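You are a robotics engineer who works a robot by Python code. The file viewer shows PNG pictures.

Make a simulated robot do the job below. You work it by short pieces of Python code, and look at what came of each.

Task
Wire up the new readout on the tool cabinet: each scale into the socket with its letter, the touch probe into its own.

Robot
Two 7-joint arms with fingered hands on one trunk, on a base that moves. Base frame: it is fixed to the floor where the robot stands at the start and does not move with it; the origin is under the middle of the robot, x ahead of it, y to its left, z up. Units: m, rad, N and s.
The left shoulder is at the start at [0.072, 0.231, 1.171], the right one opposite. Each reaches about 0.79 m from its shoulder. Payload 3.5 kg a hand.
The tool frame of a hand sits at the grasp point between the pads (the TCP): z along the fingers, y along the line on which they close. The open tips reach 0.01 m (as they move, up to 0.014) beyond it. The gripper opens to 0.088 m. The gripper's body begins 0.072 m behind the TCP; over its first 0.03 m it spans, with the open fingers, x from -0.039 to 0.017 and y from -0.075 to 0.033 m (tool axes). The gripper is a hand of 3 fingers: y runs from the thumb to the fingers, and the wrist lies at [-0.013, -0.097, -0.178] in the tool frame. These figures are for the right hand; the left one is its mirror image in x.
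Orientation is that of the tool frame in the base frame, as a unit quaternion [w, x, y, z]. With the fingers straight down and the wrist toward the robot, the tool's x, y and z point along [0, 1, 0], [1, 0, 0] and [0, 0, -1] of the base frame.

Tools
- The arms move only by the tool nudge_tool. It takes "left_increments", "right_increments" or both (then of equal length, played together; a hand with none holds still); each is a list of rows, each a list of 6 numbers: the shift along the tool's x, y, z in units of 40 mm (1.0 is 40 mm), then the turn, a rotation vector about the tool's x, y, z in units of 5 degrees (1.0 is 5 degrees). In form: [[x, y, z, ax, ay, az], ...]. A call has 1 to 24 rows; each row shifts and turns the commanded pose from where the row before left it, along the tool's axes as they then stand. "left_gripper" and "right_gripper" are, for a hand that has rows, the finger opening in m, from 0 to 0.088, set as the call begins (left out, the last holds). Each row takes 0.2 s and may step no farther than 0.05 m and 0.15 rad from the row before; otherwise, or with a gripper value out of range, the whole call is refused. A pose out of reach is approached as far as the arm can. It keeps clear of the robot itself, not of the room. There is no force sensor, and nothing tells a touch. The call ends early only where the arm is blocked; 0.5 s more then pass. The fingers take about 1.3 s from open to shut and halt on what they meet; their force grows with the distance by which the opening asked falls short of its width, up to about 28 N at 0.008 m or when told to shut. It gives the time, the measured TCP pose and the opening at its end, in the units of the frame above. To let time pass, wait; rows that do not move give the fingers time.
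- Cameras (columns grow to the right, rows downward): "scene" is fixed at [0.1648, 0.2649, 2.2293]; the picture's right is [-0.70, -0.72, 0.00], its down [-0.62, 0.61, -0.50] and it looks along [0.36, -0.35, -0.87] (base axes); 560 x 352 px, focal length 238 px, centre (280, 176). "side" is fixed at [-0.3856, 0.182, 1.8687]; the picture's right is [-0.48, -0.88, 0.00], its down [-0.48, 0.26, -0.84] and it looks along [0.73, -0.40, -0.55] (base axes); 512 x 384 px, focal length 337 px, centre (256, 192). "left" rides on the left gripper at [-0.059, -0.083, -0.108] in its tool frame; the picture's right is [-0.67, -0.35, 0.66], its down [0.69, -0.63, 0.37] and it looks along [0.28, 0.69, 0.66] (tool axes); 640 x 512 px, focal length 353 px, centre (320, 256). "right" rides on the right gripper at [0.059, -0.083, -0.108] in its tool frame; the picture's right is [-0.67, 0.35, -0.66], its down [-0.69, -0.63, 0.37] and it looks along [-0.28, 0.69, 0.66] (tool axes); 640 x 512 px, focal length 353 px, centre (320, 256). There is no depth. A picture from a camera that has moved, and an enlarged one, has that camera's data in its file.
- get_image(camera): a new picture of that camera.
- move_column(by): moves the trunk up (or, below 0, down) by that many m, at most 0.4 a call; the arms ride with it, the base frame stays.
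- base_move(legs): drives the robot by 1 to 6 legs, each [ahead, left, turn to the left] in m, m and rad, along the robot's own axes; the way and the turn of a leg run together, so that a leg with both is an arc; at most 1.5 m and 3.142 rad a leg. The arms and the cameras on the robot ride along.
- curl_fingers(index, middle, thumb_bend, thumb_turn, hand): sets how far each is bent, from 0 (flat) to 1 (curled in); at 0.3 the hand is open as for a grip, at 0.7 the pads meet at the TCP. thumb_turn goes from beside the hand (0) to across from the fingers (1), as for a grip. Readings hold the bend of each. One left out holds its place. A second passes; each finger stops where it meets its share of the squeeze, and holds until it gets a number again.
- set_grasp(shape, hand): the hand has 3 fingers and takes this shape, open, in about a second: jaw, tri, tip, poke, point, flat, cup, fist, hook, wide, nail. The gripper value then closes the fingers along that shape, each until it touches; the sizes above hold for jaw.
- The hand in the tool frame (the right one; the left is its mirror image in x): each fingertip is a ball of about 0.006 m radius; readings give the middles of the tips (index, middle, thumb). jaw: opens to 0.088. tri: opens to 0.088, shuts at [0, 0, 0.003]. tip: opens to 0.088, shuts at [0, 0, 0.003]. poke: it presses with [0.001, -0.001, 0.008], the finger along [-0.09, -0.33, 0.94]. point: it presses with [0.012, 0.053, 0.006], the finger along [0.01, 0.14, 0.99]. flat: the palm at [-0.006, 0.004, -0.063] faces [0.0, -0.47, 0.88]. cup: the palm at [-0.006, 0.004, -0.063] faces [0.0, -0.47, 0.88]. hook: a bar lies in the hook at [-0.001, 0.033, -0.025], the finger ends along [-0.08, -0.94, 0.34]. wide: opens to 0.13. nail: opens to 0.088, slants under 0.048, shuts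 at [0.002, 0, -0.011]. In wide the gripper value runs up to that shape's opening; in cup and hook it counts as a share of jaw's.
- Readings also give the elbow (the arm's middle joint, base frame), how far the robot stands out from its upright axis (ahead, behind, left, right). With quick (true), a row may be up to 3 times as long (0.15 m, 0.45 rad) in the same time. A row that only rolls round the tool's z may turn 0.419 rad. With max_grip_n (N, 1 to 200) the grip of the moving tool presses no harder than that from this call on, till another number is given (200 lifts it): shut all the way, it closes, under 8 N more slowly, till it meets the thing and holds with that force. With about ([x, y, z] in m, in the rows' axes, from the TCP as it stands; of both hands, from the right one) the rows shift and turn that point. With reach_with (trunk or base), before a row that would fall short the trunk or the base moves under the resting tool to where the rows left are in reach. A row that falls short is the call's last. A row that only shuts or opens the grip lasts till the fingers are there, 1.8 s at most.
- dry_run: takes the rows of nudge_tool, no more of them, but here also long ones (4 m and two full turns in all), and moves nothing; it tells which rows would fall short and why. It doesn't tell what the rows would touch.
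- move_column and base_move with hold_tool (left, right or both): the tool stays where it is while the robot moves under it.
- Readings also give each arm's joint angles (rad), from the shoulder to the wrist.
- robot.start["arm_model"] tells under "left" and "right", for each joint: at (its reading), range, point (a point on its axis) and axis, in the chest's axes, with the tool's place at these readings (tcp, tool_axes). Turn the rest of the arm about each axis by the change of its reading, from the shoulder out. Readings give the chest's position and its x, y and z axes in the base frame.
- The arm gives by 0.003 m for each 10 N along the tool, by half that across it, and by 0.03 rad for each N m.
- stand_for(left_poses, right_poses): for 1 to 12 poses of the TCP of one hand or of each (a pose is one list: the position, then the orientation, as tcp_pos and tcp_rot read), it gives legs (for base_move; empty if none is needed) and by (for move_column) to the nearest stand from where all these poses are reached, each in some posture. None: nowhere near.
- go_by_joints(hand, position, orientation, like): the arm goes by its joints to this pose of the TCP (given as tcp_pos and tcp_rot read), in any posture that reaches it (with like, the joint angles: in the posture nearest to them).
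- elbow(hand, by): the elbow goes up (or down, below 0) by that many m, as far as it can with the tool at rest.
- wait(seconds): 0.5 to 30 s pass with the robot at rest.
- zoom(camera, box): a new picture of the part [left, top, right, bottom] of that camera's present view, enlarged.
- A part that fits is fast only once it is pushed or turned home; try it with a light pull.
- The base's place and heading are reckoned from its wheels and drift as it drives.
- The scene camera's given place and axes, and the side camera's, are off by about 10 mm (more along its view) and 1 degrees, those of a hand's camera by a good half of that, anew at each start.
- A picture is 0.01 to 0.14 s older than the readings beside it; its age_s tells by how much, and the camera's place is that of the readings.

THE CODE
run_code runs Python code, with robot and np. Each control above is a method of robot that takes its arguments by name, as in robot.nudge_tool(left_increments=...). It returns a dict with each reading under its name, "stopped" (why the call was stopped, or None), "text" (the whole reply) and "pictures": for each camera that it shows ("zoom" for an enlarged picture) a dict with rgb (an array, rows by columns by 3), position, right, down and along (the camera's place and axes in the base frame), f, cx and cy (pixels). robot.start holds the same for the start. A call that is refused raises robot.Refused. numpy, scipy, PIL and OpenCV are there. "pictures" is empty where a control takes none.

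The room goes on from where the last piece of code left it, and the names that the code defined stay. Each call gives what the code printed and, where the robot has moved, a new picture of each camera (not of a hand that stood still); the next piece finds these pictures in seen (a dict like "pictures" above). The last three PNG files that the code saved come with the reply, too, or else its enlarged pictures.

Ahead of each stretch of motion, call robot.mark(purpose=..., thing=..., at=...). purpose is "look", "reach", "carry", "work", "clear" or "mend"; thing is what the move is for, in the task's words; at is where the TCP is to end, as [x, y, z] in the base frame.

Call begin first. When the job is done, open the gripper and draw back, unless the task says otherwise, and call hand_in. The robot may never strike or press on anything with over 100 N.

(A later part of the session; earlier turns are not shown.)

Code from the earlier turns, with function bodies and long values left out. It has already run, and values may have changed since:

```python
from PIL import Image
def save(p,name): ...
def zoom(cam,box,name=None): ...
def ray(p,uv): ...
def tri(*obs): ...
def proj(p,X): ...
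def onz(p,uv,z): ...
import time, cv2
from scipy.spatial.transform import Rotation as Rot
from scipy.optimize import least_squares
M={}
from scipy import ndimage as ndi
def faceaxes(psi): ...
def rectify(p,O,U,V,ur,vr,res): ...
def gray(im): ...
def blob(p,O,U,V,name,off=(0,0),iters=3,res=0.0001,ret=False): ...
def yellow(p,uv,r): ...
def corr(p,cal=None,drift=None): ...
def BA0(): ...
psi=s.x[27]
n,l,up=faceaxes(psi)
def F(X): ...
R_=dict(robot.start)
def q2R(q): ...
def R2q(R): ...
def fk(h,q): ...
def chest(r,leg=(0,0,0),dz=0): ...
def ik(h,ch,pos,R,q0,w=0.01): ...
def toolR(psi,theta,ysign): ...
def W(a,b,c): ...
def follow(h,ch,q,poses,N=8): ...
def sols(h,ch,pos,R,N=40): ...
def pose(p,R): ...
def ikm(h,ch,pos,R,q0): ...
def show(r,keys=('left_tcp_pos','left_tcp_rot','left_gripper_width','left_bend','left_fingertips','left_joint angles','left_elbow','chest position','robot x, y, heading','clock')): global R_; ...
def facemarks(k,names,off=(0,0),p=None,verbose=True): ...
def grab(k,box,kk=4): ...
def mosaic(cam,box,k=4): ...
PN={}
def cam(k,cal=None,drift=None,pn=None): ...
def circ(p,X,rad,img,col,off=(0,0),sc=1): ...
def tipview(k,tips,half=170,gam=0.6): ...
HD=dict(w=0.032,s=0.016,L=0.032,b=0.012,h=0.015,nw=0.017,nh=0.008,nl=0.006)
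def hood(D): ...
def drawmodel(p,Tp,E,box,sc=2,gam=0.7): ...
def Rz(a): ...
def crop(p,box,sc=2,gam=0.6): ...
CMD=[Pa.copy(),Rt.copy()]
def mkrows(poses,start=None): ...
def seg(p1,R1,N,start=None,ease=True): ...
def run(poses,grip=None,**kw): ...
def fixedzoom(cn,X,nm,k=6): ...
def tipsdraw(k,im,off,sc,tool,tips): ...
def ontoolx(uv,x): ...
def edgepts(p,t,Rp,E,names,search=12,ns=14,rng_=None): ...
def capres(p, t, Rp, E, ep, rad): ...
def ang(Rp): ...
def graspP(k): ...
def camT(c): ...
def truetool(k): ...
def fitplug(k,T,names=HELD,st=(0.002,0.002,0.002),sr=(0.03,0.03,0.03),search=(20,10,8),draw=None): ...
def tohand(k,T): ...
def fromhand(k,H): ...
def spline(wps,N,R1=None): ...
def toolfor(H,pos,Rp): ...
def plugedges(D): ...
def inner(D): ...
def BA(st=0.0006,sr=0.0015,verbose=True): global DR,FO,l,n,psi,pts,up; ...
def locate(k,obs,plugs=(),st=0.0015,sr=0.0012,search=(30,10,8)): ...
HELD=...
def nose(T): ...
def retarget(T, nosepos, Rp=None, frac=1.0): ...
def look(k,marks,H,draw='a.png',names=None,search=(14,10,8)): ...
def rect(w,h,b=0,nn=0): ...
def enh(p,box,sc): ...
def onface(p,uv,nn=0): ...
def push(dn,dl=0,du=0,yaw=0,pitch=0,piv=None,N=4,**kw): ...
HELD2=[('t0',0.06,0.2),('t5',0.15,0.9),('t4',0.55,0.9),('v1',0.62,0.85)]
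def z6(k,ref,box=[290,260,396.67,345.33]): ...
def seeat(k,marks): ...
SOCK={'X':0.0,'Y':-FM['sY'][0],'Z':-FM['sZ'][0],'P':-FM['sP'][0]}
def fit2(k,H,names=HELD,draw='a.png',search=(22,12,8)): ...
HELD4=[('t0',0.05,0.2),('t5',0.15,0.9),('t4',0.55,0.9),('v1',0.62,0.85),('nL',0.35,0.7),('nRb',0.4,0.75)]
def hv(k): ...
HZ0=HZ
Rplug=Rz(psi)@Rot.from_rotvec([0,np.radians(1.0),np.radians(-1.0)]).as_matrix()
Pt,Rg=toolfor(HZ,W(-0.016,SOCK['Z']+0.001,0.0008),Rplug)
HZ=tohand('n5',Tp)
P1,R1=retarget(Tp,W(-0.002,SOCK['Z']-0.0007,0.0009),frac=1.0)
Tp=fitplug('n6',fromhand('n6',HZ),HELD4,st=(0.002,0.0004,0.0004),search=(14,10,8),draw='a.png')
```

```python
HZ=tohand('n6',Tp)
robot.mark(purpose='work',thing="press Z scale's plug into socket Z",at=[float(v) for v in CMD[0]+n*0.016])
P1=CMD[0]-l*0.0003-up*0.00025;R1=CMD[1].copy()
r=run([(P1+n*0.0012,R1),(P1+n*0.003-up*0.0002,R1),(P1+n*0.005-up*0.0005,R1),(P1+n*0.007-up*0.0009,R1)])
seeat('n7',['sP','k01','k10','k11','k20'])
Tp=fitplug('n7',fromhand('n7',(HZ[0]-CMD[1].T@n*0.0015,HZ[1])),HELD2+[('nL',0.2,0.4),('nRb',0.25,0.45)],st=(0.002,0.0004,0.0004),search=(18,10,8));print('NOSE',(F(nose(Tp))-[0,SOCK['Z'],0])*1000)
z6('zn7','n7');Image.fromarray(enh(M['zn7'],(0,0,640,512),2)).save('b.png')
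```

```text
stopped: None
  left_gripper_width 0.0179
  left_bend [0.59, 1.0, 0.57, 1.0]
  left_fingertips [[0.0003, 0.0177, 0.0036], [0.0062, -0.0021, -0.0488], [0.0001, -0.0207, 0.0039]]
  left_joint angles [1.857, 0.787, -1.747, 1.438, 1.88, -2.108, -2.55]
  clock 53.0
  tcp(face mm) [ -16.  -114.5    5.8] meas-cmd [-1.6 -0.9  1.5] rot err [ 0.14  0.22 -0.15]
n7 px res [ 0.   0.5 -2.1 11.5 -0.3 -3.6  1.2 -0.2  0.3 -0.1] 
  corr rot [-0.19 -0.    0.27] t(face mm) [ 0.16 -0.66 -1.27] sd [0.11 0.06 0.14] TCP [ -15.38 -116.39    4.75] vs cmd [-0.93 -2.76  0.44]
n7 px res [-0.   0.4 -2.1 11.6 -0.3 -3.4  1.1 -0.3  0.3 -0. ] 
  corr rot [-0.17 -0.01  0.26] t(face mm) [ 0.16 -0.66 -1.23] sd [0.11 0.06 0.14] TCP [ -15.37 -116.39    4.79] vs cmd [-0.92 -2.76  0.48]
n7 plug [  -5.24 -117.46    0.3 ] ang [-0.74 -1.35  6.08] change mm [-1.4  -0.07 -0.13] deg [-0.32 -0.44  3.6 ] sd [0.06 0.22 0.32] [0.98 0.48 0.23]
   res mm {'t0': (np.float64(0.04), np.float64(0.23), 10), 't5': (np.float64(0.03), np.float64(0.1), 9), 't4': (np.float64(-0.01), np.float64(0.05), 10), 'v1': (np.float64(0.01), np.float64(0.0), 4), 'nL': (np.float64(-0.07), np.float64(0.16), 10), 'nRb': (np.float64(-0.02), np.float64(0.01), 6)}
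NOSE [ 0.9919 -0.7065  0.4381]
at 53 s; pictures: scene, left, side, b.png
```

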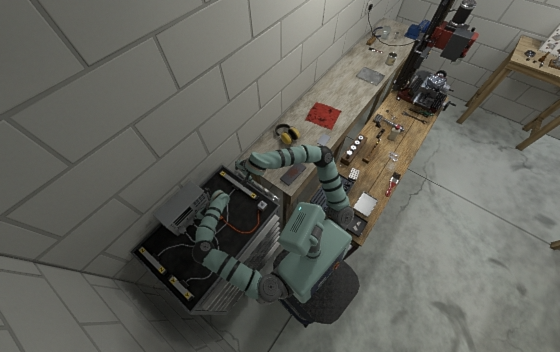

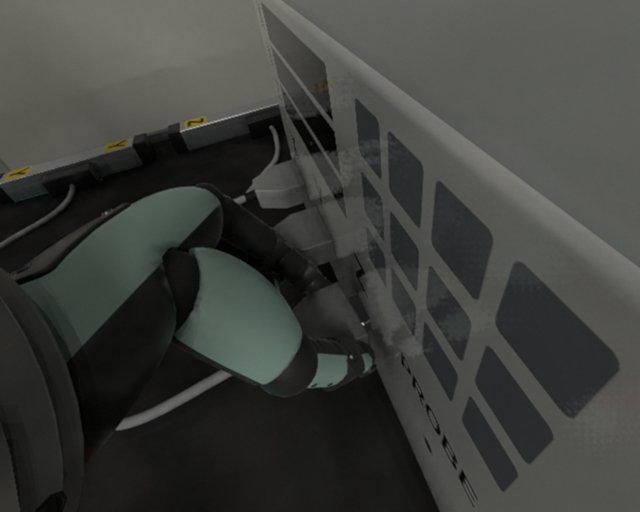

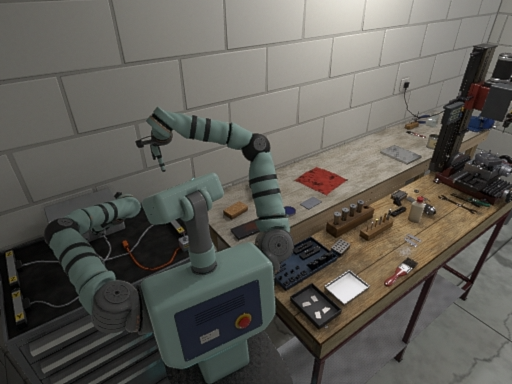

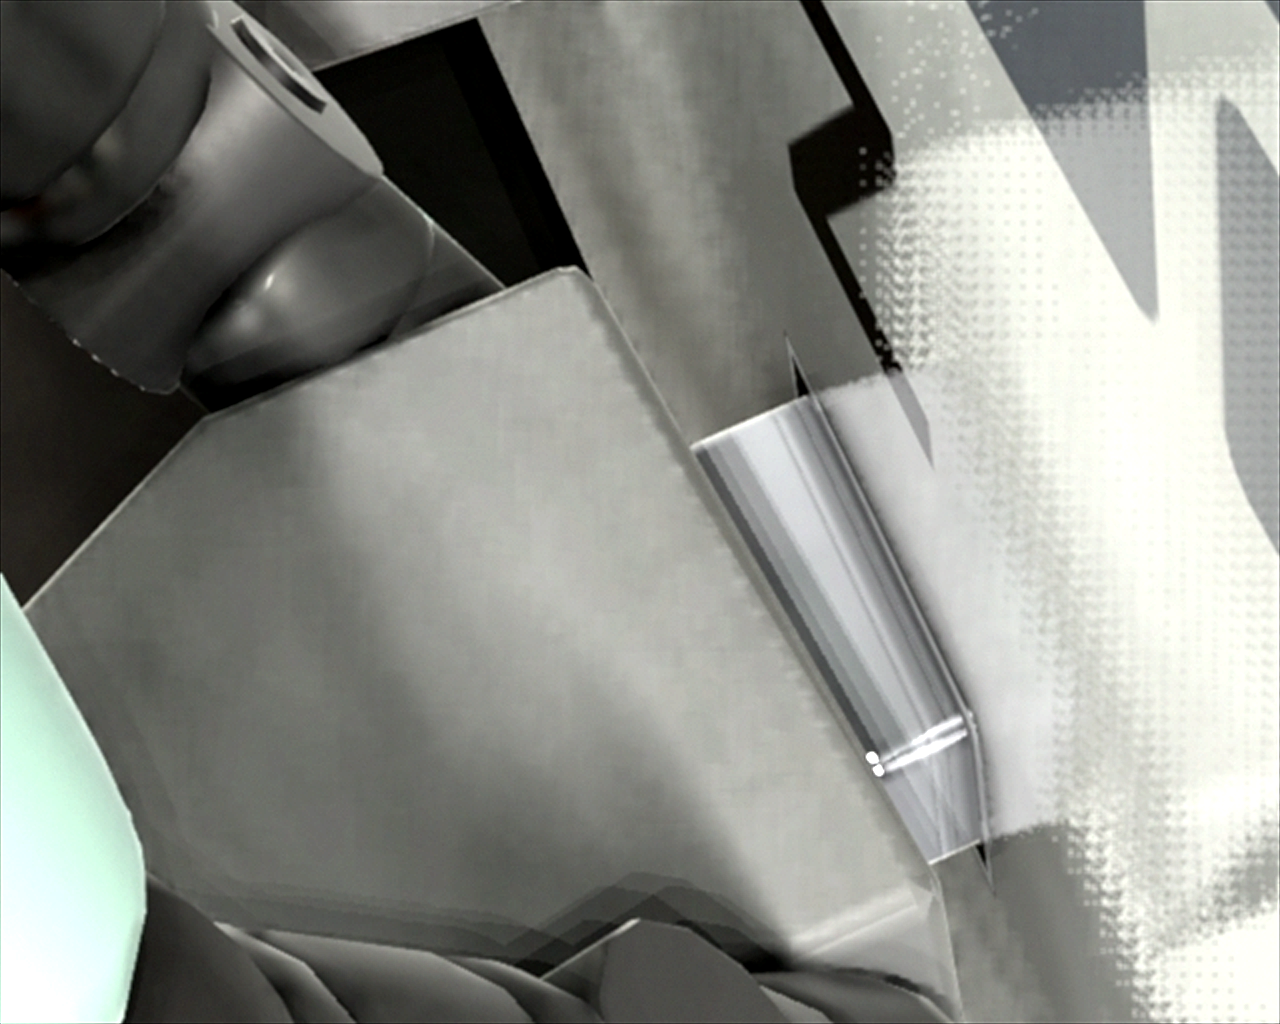

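```python
D=Rot.from_rotvec(l*np.radians(0.5)+up*np.radians(-4.0)).as_matrix();piv=W(0.004,SOCK['Z'],0)
Pq=piv+D@(CMD[0]-piv);Rq=D@CMD[1];Rpre=Rq.copy()
ps=seg(Pq+n*0.0025-up*0.0003+l*0.0003,Rq,3,ease=False);ps+=seg(Pq+n*0.011-up*0.0009+l*0.0005,Rq,5,start=ps[-1],ease=False)
r=run(ps);print(F(CMD[0])*1000)
M['zn8']=zoom('left',[290,260,396.67,345.33])|{'cam':'left','stand':1}
Image.fromarray(enh(M['zn8'],(0,0,640,512),1.8)).save('b.png')
```

```text
stopped: None
  left_gripper_width 0.0164
  left_bend [0.58, 1.0, 0.6, 1.0]
  left_fingertips [[0.0009, 0.0178, 0.004], [0.0062, -0.0021, -0.0488], [0.0009, -0.0195, 0.0031]]
  left_joint angles [1.827, 0.806, -1.71, 1.433, 1.799, -2.056, -2.66]
  clock 54.8
  tcp(face mm) [ -10.3 -114.3    5.9] meas-cmd [-7.1 -2.5  2.4] rot err [-0.05  0.17 -0.07]
[  -3.1971 -111.8481    3.5704]
at 55 s; pictures: scene, left, side, b.png
```

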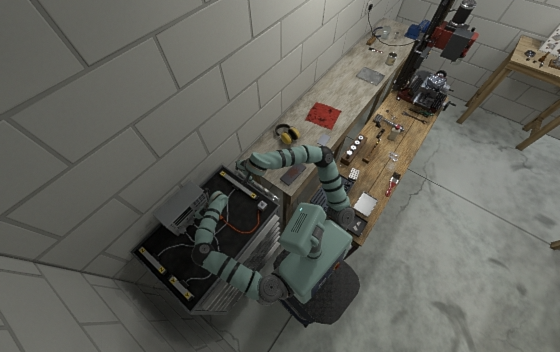

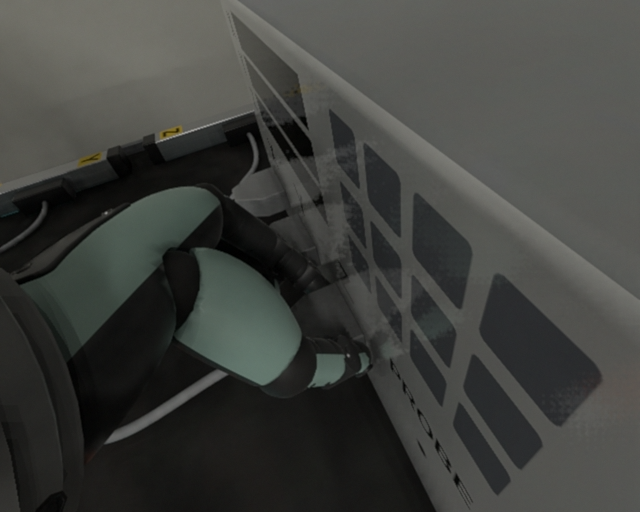

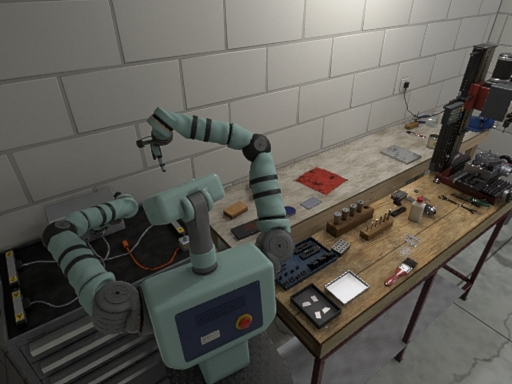

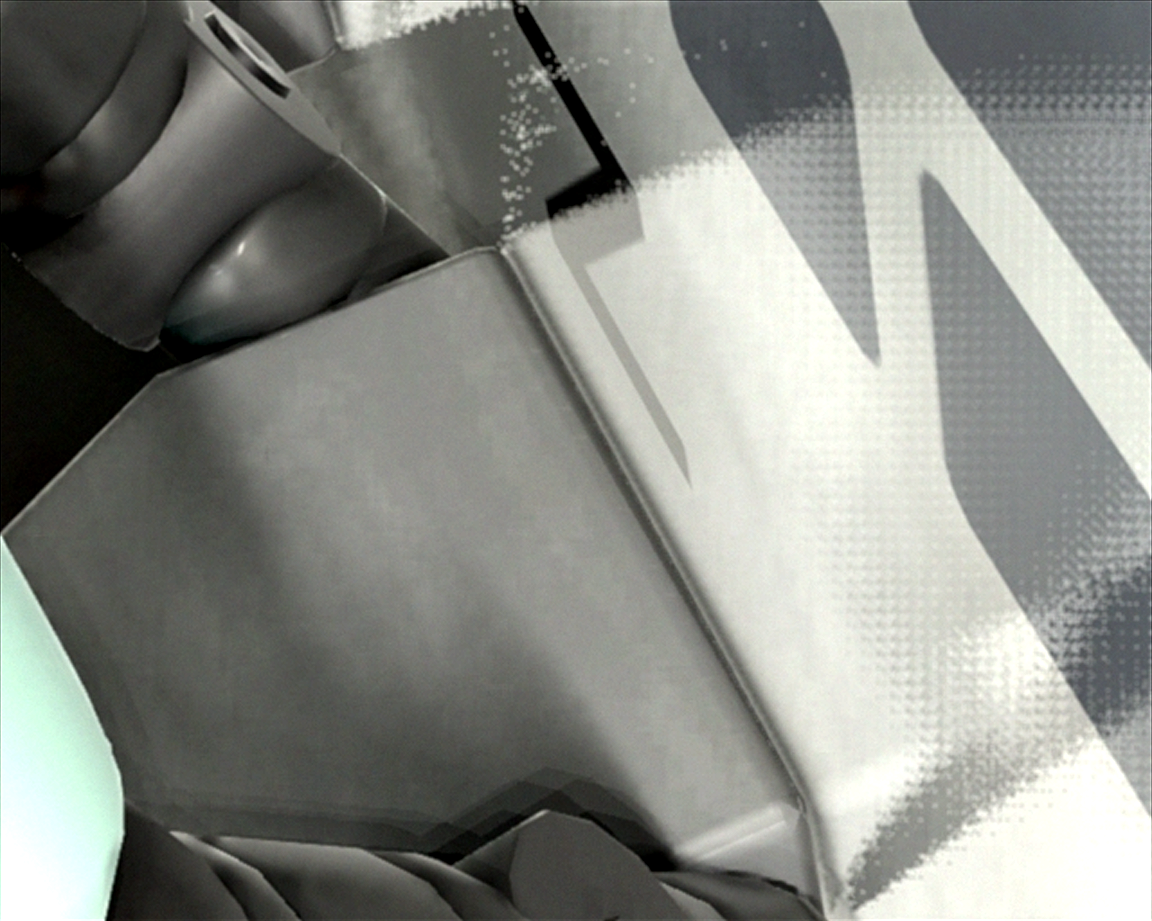

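```python
robot.mark(purpose='work',thing="light pull on Z scale's plug",at=[float(v) for v in W(-0.014,-0.1135,0.0053)])
r=run(seg(W(-0.014,-0.1135,0.0053),Rpre,5))
seeat('n9',['sP','k10','k11','k20','k21'])
z6('zn9','n9');Image.fromarray(enh(M['zn9'],(0,0,640,512),1.6)).save('b.png')
```

```text
stopped: None
  left_gripper_width 0.0164
  left_bend [0.59, 1.0, 0.57, 1.0]
  left_fingertips [[0.0003, 0.0177, 0.004], [0.0062, -0.0021, -0.0488], [-0.0005, -0.0215, 0.0025]]
  left_joint angles [1.841, 0.822, -1.721, 1.482, 1.815, -2.075, -2.616]
  clock 56.2
  tcp(face mm) [ -12.8 -114.1    5.7] meas-cmd [ 1.2 -0.6  0.4] rot err [ 0.19 -0.07 -0.  ]
n9 px res [  0.2   0.2  -6.4 -17.2   0.8   1.7   0.5   0.5  -0.3  -0.5] 
  corr rot [-0.06 -0.01  0.02] t(face mm) [ 1.55  0.62 -0.09] sd [0.08 0.06 0.2 ] TCP [ -11.44 -115.44    5.22] vs cmd [ 2.56 -1.94 -0.08]
n9 px res [  0.2   0.1  -6.4 -17.1   0.8   1.9   0.5   0.7  -0.4  -0.7] 
  corr rot [-0.06 -0.02  0.02] t(face mm) [ 1.55  0.62 -0.09] sd [0.08 0.06 0.21] TCP [ -11.44 -115.44    5.22] vs cmd [ 2.56 -1.94 -0.08]
at 56 s; pictures: scene, right, side, b.png
```

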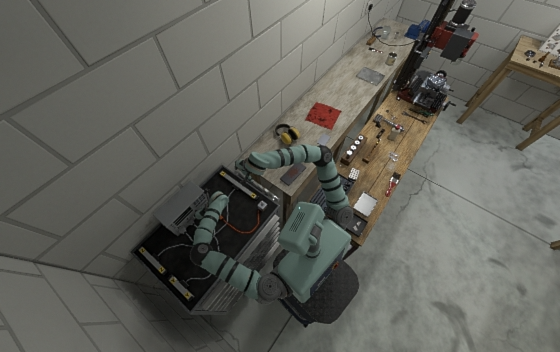

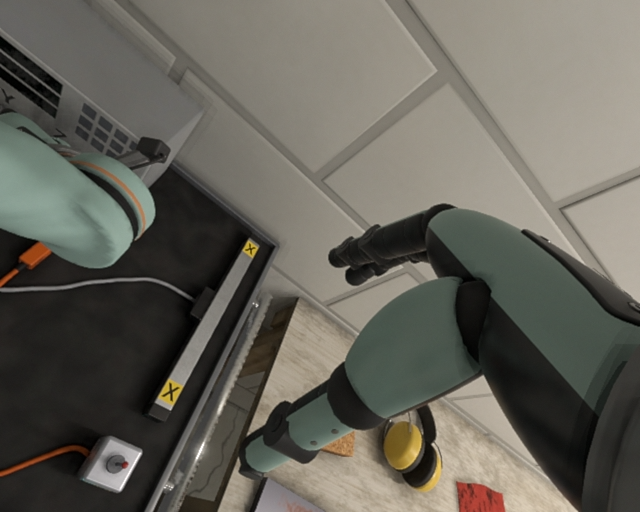

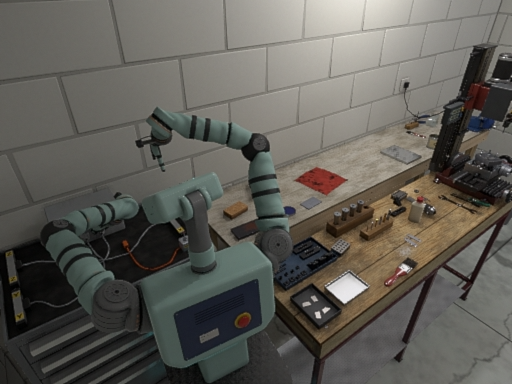

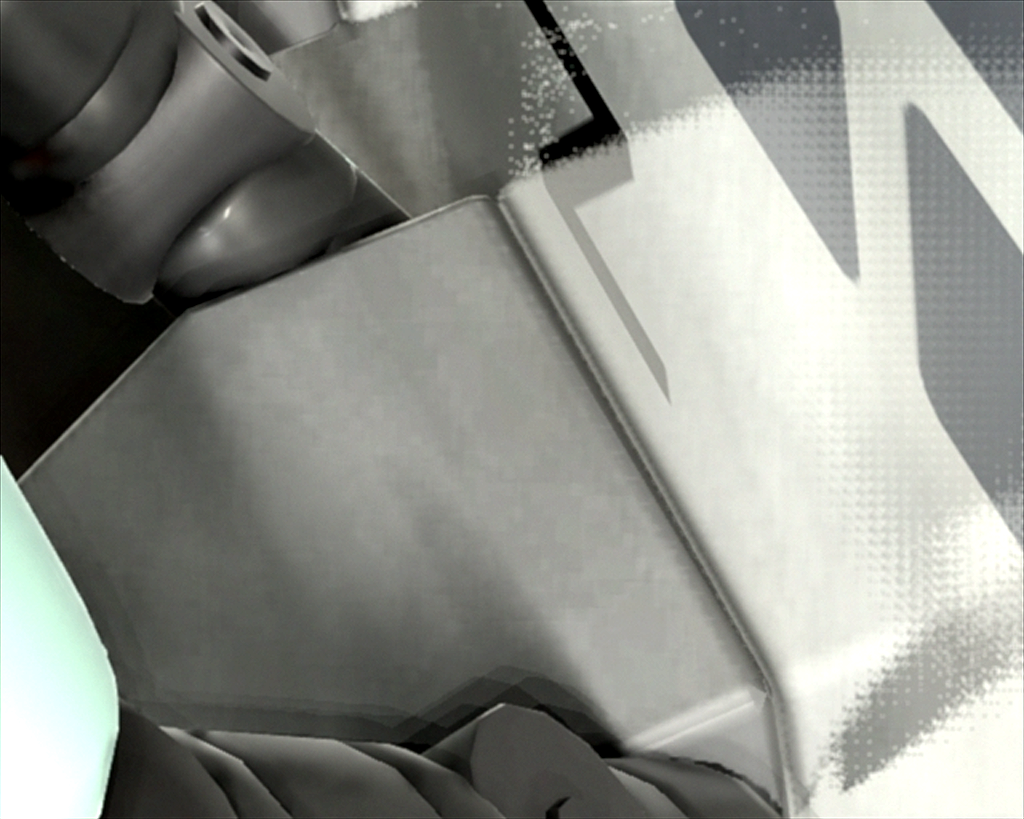

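```python
def orangeness(rgb):
    f=rgb.astype(np.float32);return f[...,0]-f[...,2]
def segdist(o,d,A,B):
    # distance of rays (o,d[N]) to segment AB
    a=(A-o)-((A-o)@d.T)[:,None]*d;e=(B-A)-((B-A)@d.T)[:,None]*d
    t=np.clip(-(a*e).sum(1)/np.maximum((e*e).sum(1),1e-12),0,1);return np.linalg.norm(a+t[:,None]*e,axis=1)
def rays(c,uv):
    d=c['along']+np.outer((uv[:,0]-c['cx'])/c['f'],c['right'])+np.outer((uv[:,1]-c['cy'])/c['f'],c['down']);return c['position'],d/np.linalg.norm(d,axis=1)[:,None]
def boxcorners(D,r=None):
    r=D['r'] if r is None else r
    return np.array([[x,y,z] for x in(-r,-D['L']+r) for y in(D['w']/2-r,-D['w']/2+r) for z in(D['h']/2-r,-D['h']/2+r)])
BE=[(0,1),(0,2),(1,3),(2,3),(4,5),(4,6),(5,7),(6,7),(0,4),(1,5),(2,6),(3,7)]
def boxres(c,T,D,uv):
    o,d=rays(c,uv);C=T[0]+boxcorners(D)@T[1].T
    ds=np.min([segdist(o,d,C[i],C[j]) for i,j in BE],0)
    hull=cv2.convexHull(proj(c,C).astype(np.float32));ins=np.array([cv2.pointPolygonTest(hull,(float(u[0]),float(u[1])),False)>0 for u in uv])
    return np.where(ins,-ds,ds)-D['r']
def pinres(c,T,D,uv):
    o,d=rays(c,uv);return segdist(o,d,T[0]-T[1][:,0]*0.005,T[0]+T[1][:,0]*(D['pl']-D['pr']))-D['pr']
def outline(c,T,D,part,N=70):
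    ph=np.random.default_rng(1).normal(size=(400,3));ph/=np.linalg.norm(ph,axis=1)[:,None]
    if part=='box': P=(boxcorners(D)[:,None]+ph*D['r']).reshape(-1,3)
    else: P=(np.array([[0,0,0],[D['pl']-D['pr'],0,0]])[:,None]+ph*D['pr']).reshape(-1,3)
    h=cv2.convexHull(proj(c,T[0]+P@T[1].T).astype(np.float32))[:,0].astype(float);h=np.vstack([h,h[:1]])
    s_=np.r_[0,np.cumsum(np.linalg.norm(np.diff(h,axis=0),axis=1))];f=lambda t:np.stack([np.interp(t%s_[-1],s_,h[:,0]),np.interp(t%s_[-1],s_,h[:,1])],1)
    t=np.linspace(0,s_[-1],N,endpoint=False);q=f(t);tg=f(t+2)-f(t-2);tg/=np.linalg.norm(tg,axis=1)[:,None];nn=np.stack([tg[:,1],-tg[:,0]],1)
    nn*=np.sign(((q-q.mean(0))*nn).sum(1))[:,None];return q,nn
def findedge(img,q,nn,search,signed,thr):
    ts=np.arange(-search,search+.01,0.25);out=[];idx=[]
    for j,(a,b) in enumerate(zip(q,nn)):
        prof=np.mean([ndi.map_coordinates(img,[a[1]+b[1]*ts+b[0]*w-0.5,a[0]+b[0]*ts-b[1]*w-0.5],order=1) for w in(-1.5,0,1.5)],0)
        gr=-np.gradient(prof) if signed else np.abs(np.gradient(prof));i=np.argmax(gr)
        if 2<i<len(ts)-3 and gr[i]>thr:
            sl=slice(max(0,i-6),i+7);out.append(a+b*np.average(ts[sl],weights=np.maximum(gr[sl],0)**2));idx.append(j)
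    return np.array(out).reshape(-1,2),idx
def oedges(k,T,D,search,keep=None):
    c=cam(k);p=M[k]
    if 'o' not in p: p['o']=cv2.GaussianBlur(orangeness(p['rgb']),(0,0),1.0)
    if 'g' not in p: p['g']=cv2.GaussianBlur(gray(p['rgb']),(0,0),1.0)
    q,nn=outline(c,T,D,'box');o,d=rays(c,q)
    ok=(segdist(o,d,T[0]-T[1][:,0]*(D['L']+0.012),T[0]-T[1][:,0]*D['L'])>0.0045)
    if keep is not None: ok&=keep(q)
    eb,_=findedge(p['o'],q[ok],nn[ok],search,True,1.0)
    q,nn=outline(c,T,D,'pin',50);ok=boxres(c,T,D,q)>0.001
    ep,_=findedge(p['g'],q[ok],nn[ok],min(search,8),False,0.6)
    return eb,ep
def odraw(k,T,D,e=None,sc=2,half=(260,180)):
    c=cam(k);u=proj(c,T[0]-T[1][:,0]*0.008);box=(int(u[0]-half[0]),int(u[1]-half[1]),int(u[0]+half[0]),int(u[1]+half[1]));im=crop(M[k],box,sc,0.7)
    for part in('box','pin'): cv2.polylines(im,[np.round(((outline(c,T,D,part,200)[0]-box[:2])*sc-0.5)*16).astype(np.int32)],True,(0,200,255),1,cv2.LINE_AA,4)
    if e is not None:
        for uv in np.vstack(e): cv2.circle(im,tuple(np.round((uv-box[:2])*sc).astype(int)),2,(0,255,0),-1)
    return im
OD=dict(L=0.028,w=0.014,h=0.014,r=0.002,pl=0.013,pr=0.00175)
tipP,e=tri((cam('m1'),(880/0.75,200+1148/0.75)),(cam('l1'),(773,650)),(cam('r0'),(656,661)));print(F(tipP)*1000,e)
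TO=(tipP-n*0.013,Rz(psi));vs=['m1','m2','l1','r0','r1']
for it,sz in enumerate((25,12,8,6)):
    EO={k:oedges(k,TO,OD,sz if k[0]=='m' else max(4,sz//3)) for k in vs};cm={k:cam(k) for k in vs}
    def res(x):
        D=dict(zip(OD,x[:6]));T=(x[6:9],Rz(psi)@Rot.from_rotvec(x[9:]).as_matrix());r=[x[9:11]/0.01]
        for k,(eb,ep) in EO.items():
            w=1e-4 if k[0]=='m' else 2e-4
            r+=[boxres(cm[k],T,D,eb)/w]+([pinres(cm[k],T,D,ep)/w] if len(ep) else [])
        return np.concatenate(r)
    s=least_squares(res,np.r_[list(OD.values()),TO[0],Rot.from_matrix(Rz(-psi)@TO[1]).as_rotvec()],x_scale=0.001,loss='soft_l1')
    OD=dict(zip(OD,s.x[:6]));TO=(s.x[6:9],Rz(psi)@Rot.from_rotvec(s.x[9:]).as_matrix())
print({k:round(v*1000,2) for k,v in OD.items()},F(TO[0])*1000,ang(TO[1]),np.median(np.abs(s.fun)))
Image.fromarray(np.vstack([odraw('m1',TO,OD,EO['m1']),odraw('m2',TO,OD,EO['m2'])])).save('a.png')
```

```text
[ -77.6762 -179.9497  -36.5697] [0.0006, 0.0002, 0.0005]
{'L': np.float64(29.86), 'w': np.float64(14.93), 'h': np.float64(12.45), 'r': np.float64(-0.49), 'pl': np.float64(14.73), 'pr': np.float64(1.57)} [ -92.9041 -179.5667  -34.325 ] [-2.07  4.27 -1.24] 1.0258815341028722
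at 56 s; pictures: a.png
```

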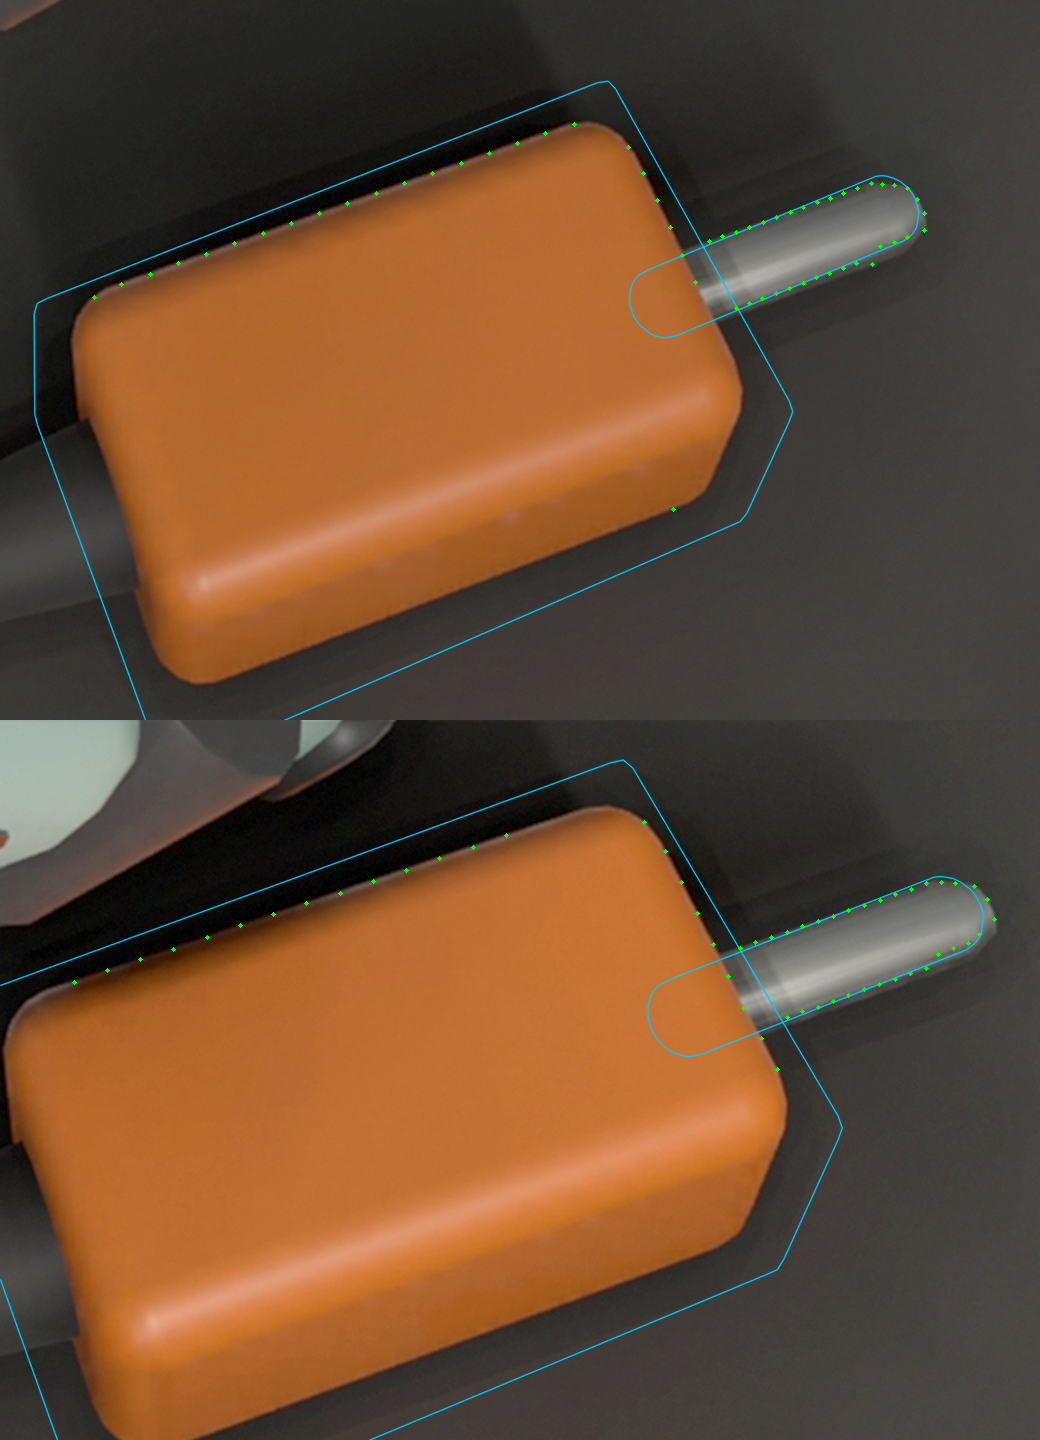

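```python
def ocontour(k,T,D,step=6):
    c=cam(k);p=M[k];u=proj(c,T[0]-T[1][:,0]*D['L']/2);s_=c['f']/np.linalg.norm(T[0]-c['position'])*0.03
    x0,y0=int(max(0,u[0]-s_)),int(max(0,u[1]-s_));sub=p['rgb'][y0:int(u[1]+s_),x0:int(u[0]+s_)]
    og=cv2.GaussianBlur(orangeness(sub),(0,0),1.0);m=og>0.33*np.percentile(og,92)
    lab,nn=ndi.label(m);m=ndi.binary_fill_holes(lab==np.argmax(np.bincount(lab[lab>0])))
    ct=max(cv2.findContours(m.astype(np.uint8),cv2.RETR_EXTERNAL,cv2.CHAIN_APPROX_NONE)[0],key=len)[:,0].astype(float)
    tg=np.roll(ct,-3,0)-np.roll(ct,3,0);tg/=np.linalg.norm(tg,axis=1)[:,None]+1e-9;nn=np.stack([tg[:,1],-tg[:,0]],1);nn*=np.sign(((ct-ct.mean(0))*nn).sum(1))[:,None]
    q=(ct+[x0+0.5,y0+0.5])[::step];nn=nn[::step]
    if 'o' not in p: p['o']=cv2.GaussianBlur(orangeness(p['rgb']),(0,0),1.0)
    e,_=findedge(p['o'],q,nn,4,True,1.0);o,d=rays(c,e)
    return e[segdist(o,d,T[0]-T[1][:,0]*(D['L']+0.012),T[0]-T[1][:,0]*D['L'])>0.0052]
OD=dict(L=0.028,w=0.014,h=0.013,r=0.002,pl=0.014,pr=0.00175);TO=(W(-0.0915,-0.180,-0.0355),Rz(psi))
for it,sz in enumerate((None,10,6)):
    EO={k:(ocontour(k,TO,OD,6 if k[0]=='m' else 3),oedges(k,TO,OD,sz if k[0]=='m' else 3)[1] if sz else np.zeros((0,2))) for k in vs}
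    def res(x):
        D=dict(zip(OD,x[:6]));T=(x[6:9],Rz(psi)@Rot.from_rotvec(x[9:]).as_matrix());r=[x[9:11]/0.005,(x[3:6]-[0.002,0.014,0.00175])/[0.0002,0.001,0.0001]]
        for k,(eb,ep) in EO.items():
            w=1e-4 if k[0]=='m' else 2e-4
            r+=[boxres(cm[k],T,D,eb)/w]+([pinres(cm[k],T,D,ep)/w] if len(ep) else [])
        return np.concatenate(r)
    s=least_squares(res,np.r_[list(OD.values()),TO[0],Rot.from_matrix(Rz(-psi)@TO[1]).as_rotvec()],x_scale=0.001,loss='soft_l1')
    OD=dict(zip(OD,s.x[:6]));TO=(s.x[6:9],Rz(psi)@Rot.from_rotvec(s.x[9:]).as_matrix())
    print({k:round(float(v)*1000,2) for k,v in OD.items()},F(TO[0])*1000,ang(TO[1]),np.median(np.abs(s.fun)))
Image.fromarray(np.vstack([odraw('m1',TO,OD,EO['m1']),odraw('m2',TO,OD,EO['m2'])])).save('a.png')
fixedzoom('scene',W(-0.11,-0.18,-0.02),'sc_o');Image.fromarray(odraw('sc_o',TO,OD,sc=3,half=(170,130))).save('b.png')
```

```text
{'L': 29.72, 'w': 15.25, 'h': 8.97, 'r': -0.32, 'pl': 14.0, 'pr': 1.75} [ -92.683  -179.5767  -33.7184] [ 1.65  5.7  -2.57] 1.1286605793785798
{'L': 29.62, 'w': 15.28, 'h': 8.94, 'r': -0.3, 'pl': 14.43, 'pr': 1.57} [ -92.6274 -179.4784  -33.9288] [ 1.8   6.05 -2.28] 1.1034413277960349
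{'L': 29.63, 'w': 15.29, 'h': 8.95, 'r': -0.3, 'pl': 14.48, 'pr': 1.57} [ -92.6274 -179.4782  -33.933 ] [ 1.82  6.05 -2.28] 1.0925656861576398
at 56 s; pictures: a.png, b.png
```

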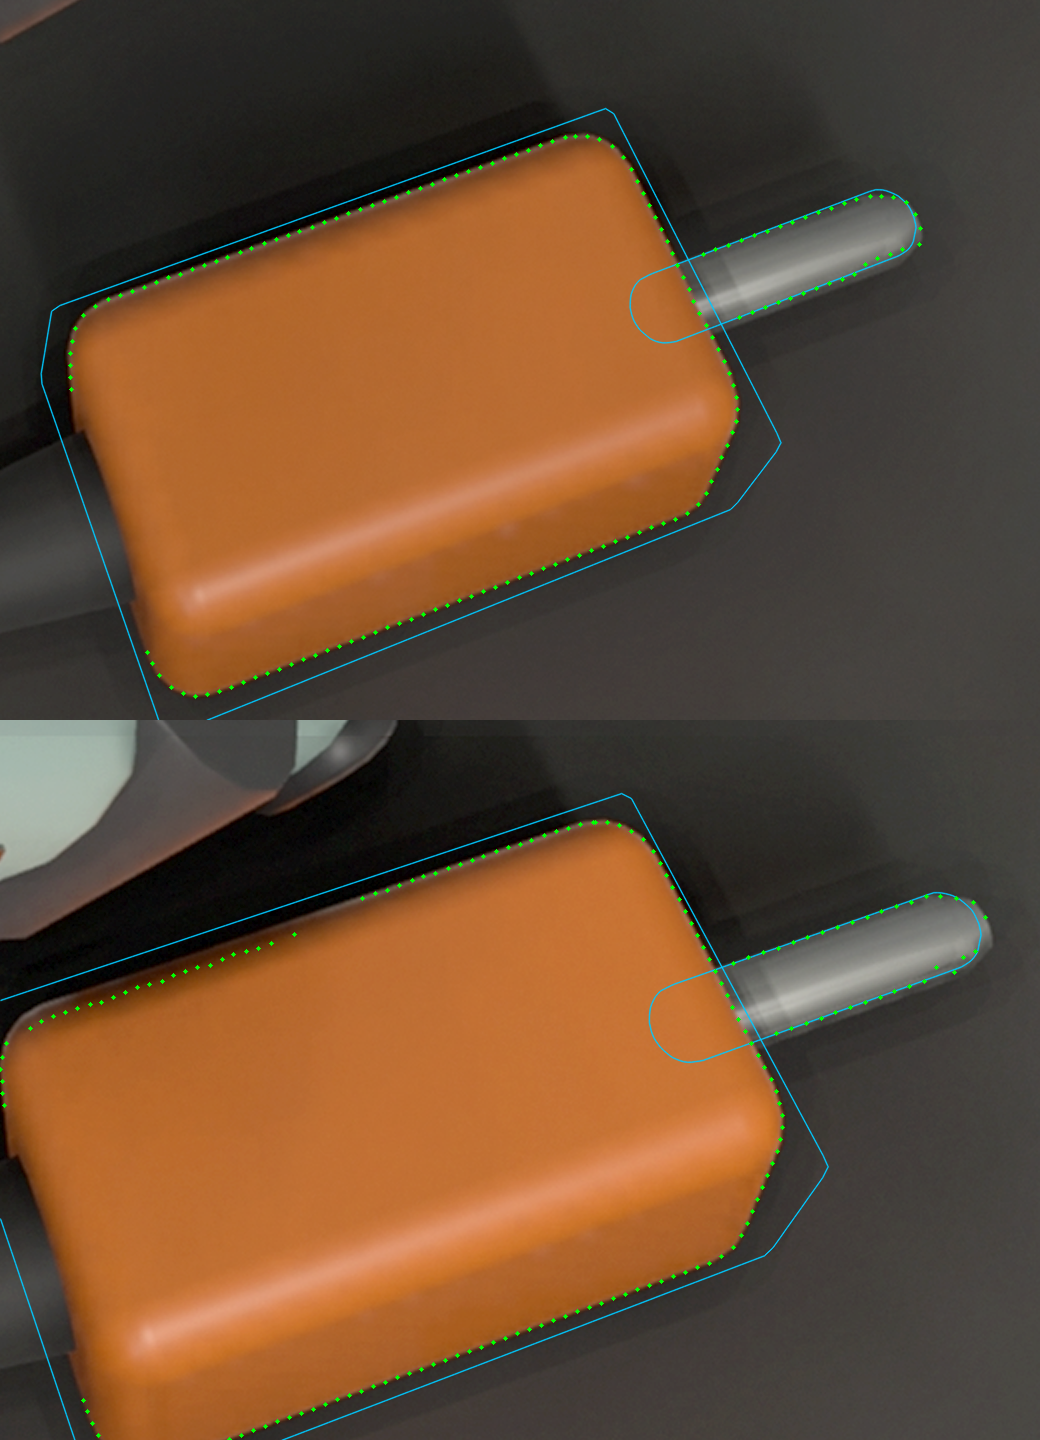

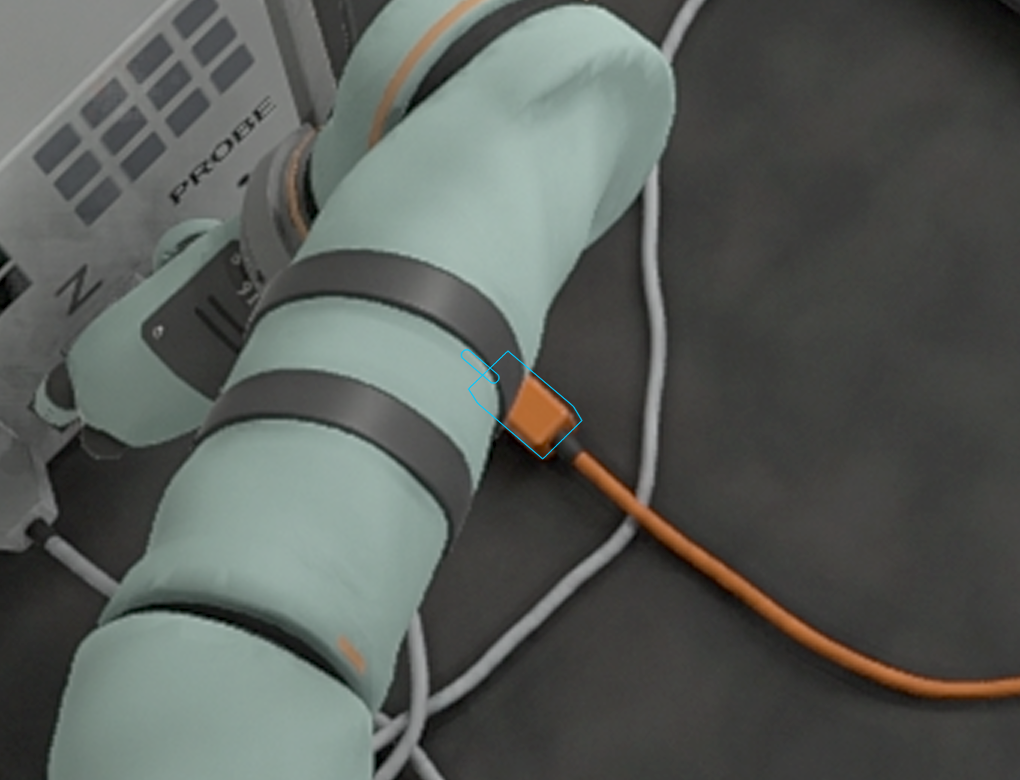

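```python
def boxres(c,T,D,uv):
    o,d=rays(c,uv);C=T[0]+boxcorners(D)@T[1].T;pc=proj(c,C).astype(np.float32)
    hi=cv2.convexHull(pc,returnPoints=False)[:,0]
    ds=np.min([segdist(o,d,C[i],C[j]) for i,j in zip(hi,np.roll(hi,-1))],0)
    sd_=[]
    cen=C.mean(0)-o
    for i,j in zip(hi,np.roll(hi,-1)):
        w=np.cross(C[i]-o,C[j]-o);w*=-np.sign(w@cen);sd_.append(d@w)
    return np.where(np.max(sd_,0)<0,-ds,ds)-D['r']
OD=dict(L=0.028,w=0.014,h=0.013,r=0.002,pl=0.014,pr=0.00175);TOs=[(W(-0.0925,-0.180,-0.035),Rz(psi))]*2
vs=['m1','m2','l1','r0','r1','l0','si0','sc0'];cm={k:cam(k) for k in vs};gi=lambda k:0 if k[0]=='m' else 1
for it,sz in enumerate((None,10,6)):
    EO={k:(ocontour(k,TOs[gi(k)],OD,6 if k[0]=='m' else 3),oedges(k,TOs[gi(k)],OD,sz if k[0]=='m' else 3)[1] if sz and k[0]!='s' else np.zeros((0,2))) for k in vs}
    un=lambda x:[(x[6+6*i:9+6*i],Rz(psi)@Rot.from_rotvec(x[9+6*i:12+6*i]).as_matrix()) for i in range(2)]
    def res(x):
        D=dict(zip(OD,x[:6]));Ts=un(x);r=[x[[9,15]]/0.005,x[[10,16]]/0.03,(x[3:6]-[0.002,0.014,0.00175])/[0.00005,0.001,0.00005],(x[8:9]-x[14:15])/0.0002]
        for k,(eb,ep) in EO.items():
            w=1e-4 if k[0]=='m' else 3e-4
            r+=[boxres(cm[k],Ts[gi(k)],D,eb)/w]+([pinres(cm[k],Ts[gi(k)],D,ep)/w] if len(ep) else [])
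        return np.concatenate(r)
    s=least_squares(res,np.r_[list(OD.values()),np.ravel([np.r_[T[0],Rot.from_matrix(Rz(-psi)@T[1]).as_rotvec()] for T in TOs])],x_scale=0.001,loss='soft_l1')
    OD=dict(zip(OD,s.x[:6]));TOs=un(s.x)
    print({k:round(float(v)*1000,2) for k,v in OD.items()},[(F(T[0])*1000,ang(T[1])) for T in TOs],np.median(np.abs(s.fun)))
TO=TOs[0]
Image.fromarray(np.vstack([odraw('m1',TO,OD,EO['m1']),odraw('l1',TOs[1],OD,EO['l1'],sc=5,half=(104,72))])).save('a.png')
Image.fromarray(odraw('sc_o',TO,OD,sc=6,half=(80,60))).save('b.png')
```

```text
{'L': 30.08, 'w': 14.87, 'h': 15.72, 'r': 2.53, 'pl': 14.0, 'pr': 1.75} [(array([ -91.8681, -179.4342,  -34.6793]), array([ 0.12, -1.67, -4.53])), (array([ -92.8783, -179.7762,  -34.5495]), array([-0.09, -0.46, -0.09]))] 0.3095637814104577
{'L': 30.15, 'w': 14.98, 'h': 15.18, 'r': 2.58, 'pl': 13.63, 'pr': 1.57} [(array([ -91.9074, -179.3823,  -34.6452]), array([-0.05, -0.54, -4.12])), (array([ -92.7358, -179.7093,  -34.387 ]), array([-0.03, -0.82,  0.14]))] 0.38372572057222837
{'L': 30.16, 'w': 14.99, 'h': 15.15, 'r': 2.59, 'pl': 13.58, 'pr': 1.56} [(array([ -91.9039, -179.3812,  -34.6105]), array([-0.05, -0.59, -4.09])), (array([ -92.7246, -179.7074,  -34.3605]), array([-0.03, -0.91,  0.15]))] 0.3848956822690742
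at 56 s; pictures: a.png, b.png
```

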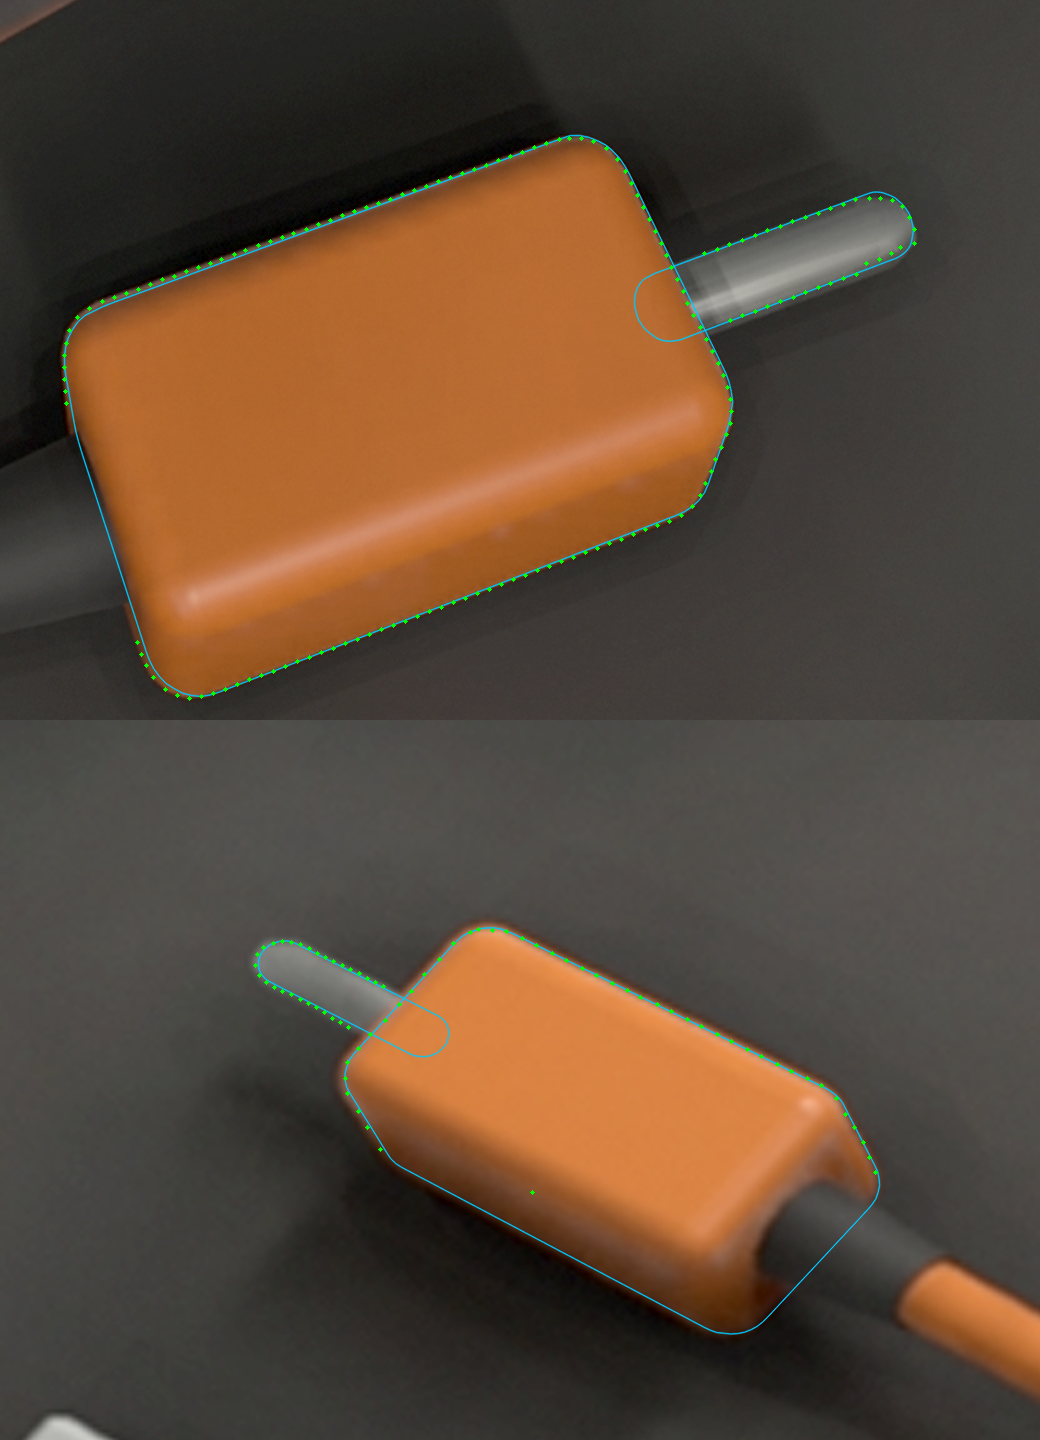

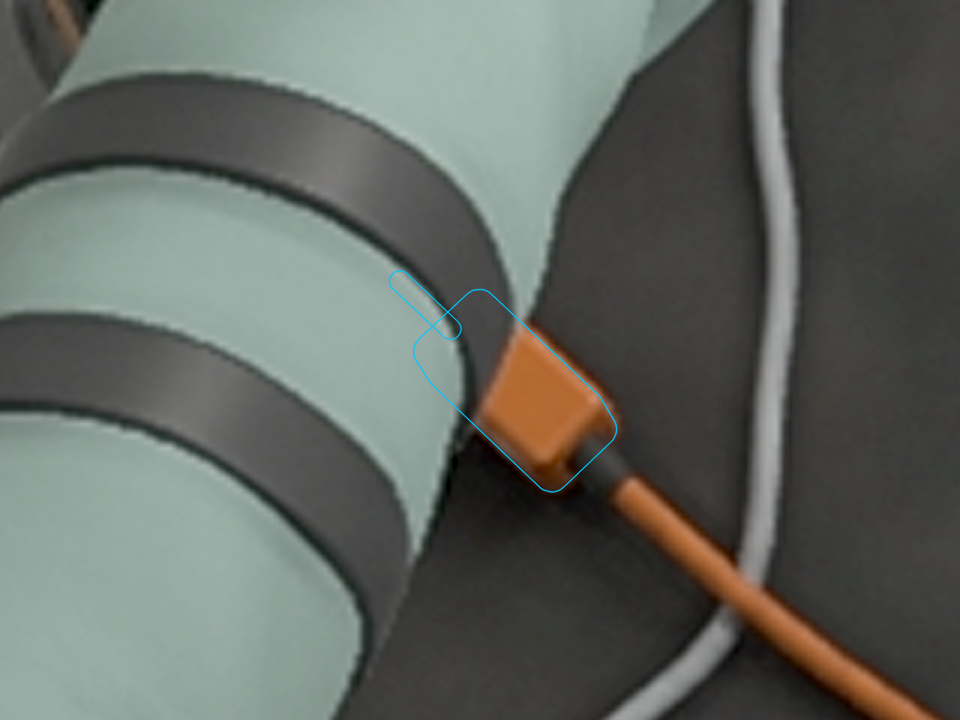

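```python
OD.update(L=0.030,w=0.015,h=0.015,r=0.0025,pl=0.0138,pr=0.0017)
RO=toolR(psi+np.radians(-2.5),np.radians(40),1)
robot.mark(purpose='clear',thing="Z scale's plug",at=[float(v) for v in CMD[0]])
r=run([(CMD[0].copy(),CMD[1].copy())],0.040)
if R_['left_gripper_width']>0.036:
    robot.mark(purpose='reach',thing="touch probe's plug",at=[float(v) for v in W(-0.105,-0.178,-0.03)])
    r=run(spline([W(-0.027,-0.116,0.028),W(-0.065,-0.15,0.036),W(-0.1,-0.175,0.016),W(-0.106,-0.178,-0.004)],12,RO))
    seeat('o1',['sP','LZ','LY','LX','k00','k10','k20'])
    Image.fromarray(drawmodel(cam('o1'),[(W(0.0003,SOCK[k],0),Rz(psi)) for k in 'XYZ'],plugedges(HD),(0,0,1920,2048),0.7)).save('a.png')
    Image.fromarray(odraw('o1',TO,OD,sc=2.5,half=(220,180))).save('b.png')
```

```text
stopped: None
  left_gripper_width 0.0408
  left_bend [0.51, 0.94, 0.5, 1.0]
  left_fingertips [[0.0005, 0.026, 0.0038], [0.0066, -0.0028, -0.0411], [-0.0003, -0.0289, 0.0025]]
  left_joint angles [1.841, 0.822, -1.721, 1.484, 1.817, -2.075, -2.615]
  clock 57.4
  tcp(face mm) [ -14.3 -113.2    3.9] meas-cmd [-0.3  0.3 -1.4] rot err [ 0.17  0.18 -0.  ]
stopped: None
  left_gripper_width 0.0397
  left_bend [0.51, 0.93, 0.5, 1.0]
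  left_fingertips [[0.0005, 0.026, 0.0038], [0.0069, -0.0034, -0.0405], [0.0002, -0.0273, 0.0019]]
  left_joint angles [1.986, 0.726, -1.854, 1.838, 1.97, -2.168, -2.138]
  clock 60.2
  tcp(face mm) [-105.4 -180.3   -4.4] meas-cmd [ 0.6 -2.3 -0.4] rot err [ 0.07  0.34 -0.05]
o1 px res [ 0.1 -0.4  0.2  0.2 -0.   0.1 -0.3 -0.3 -0.1 -0.2  0.1  0.1 -0.1  0.4] 
  corr rot [ 0.11 -0.01  0.06] t(face mm) [0.93 0.45 1.25] sd [0.15 0.11 0.12] TCP [-105.96 -181.26   -3.98] vs cmd [ 0.04 -3.26  0.02]
o1 px res [ 0.  -0.2  0.3 -0.1 -0.   0.2 -0.3 -0.2 -0.  -0.2  0.   0.2 -0.   0.2] 
  corr rot [ 0.09 -0.01  0.05] t(face mm) [0.91 0.45 1.31] sd [0.15 0.11 0.12] TCP [-105.99 -181.26   -3.92] vs cmd [ 0.01 -3.26  0.08]
at 60 s; pictures: scene, left, side, a.png, b.png
```

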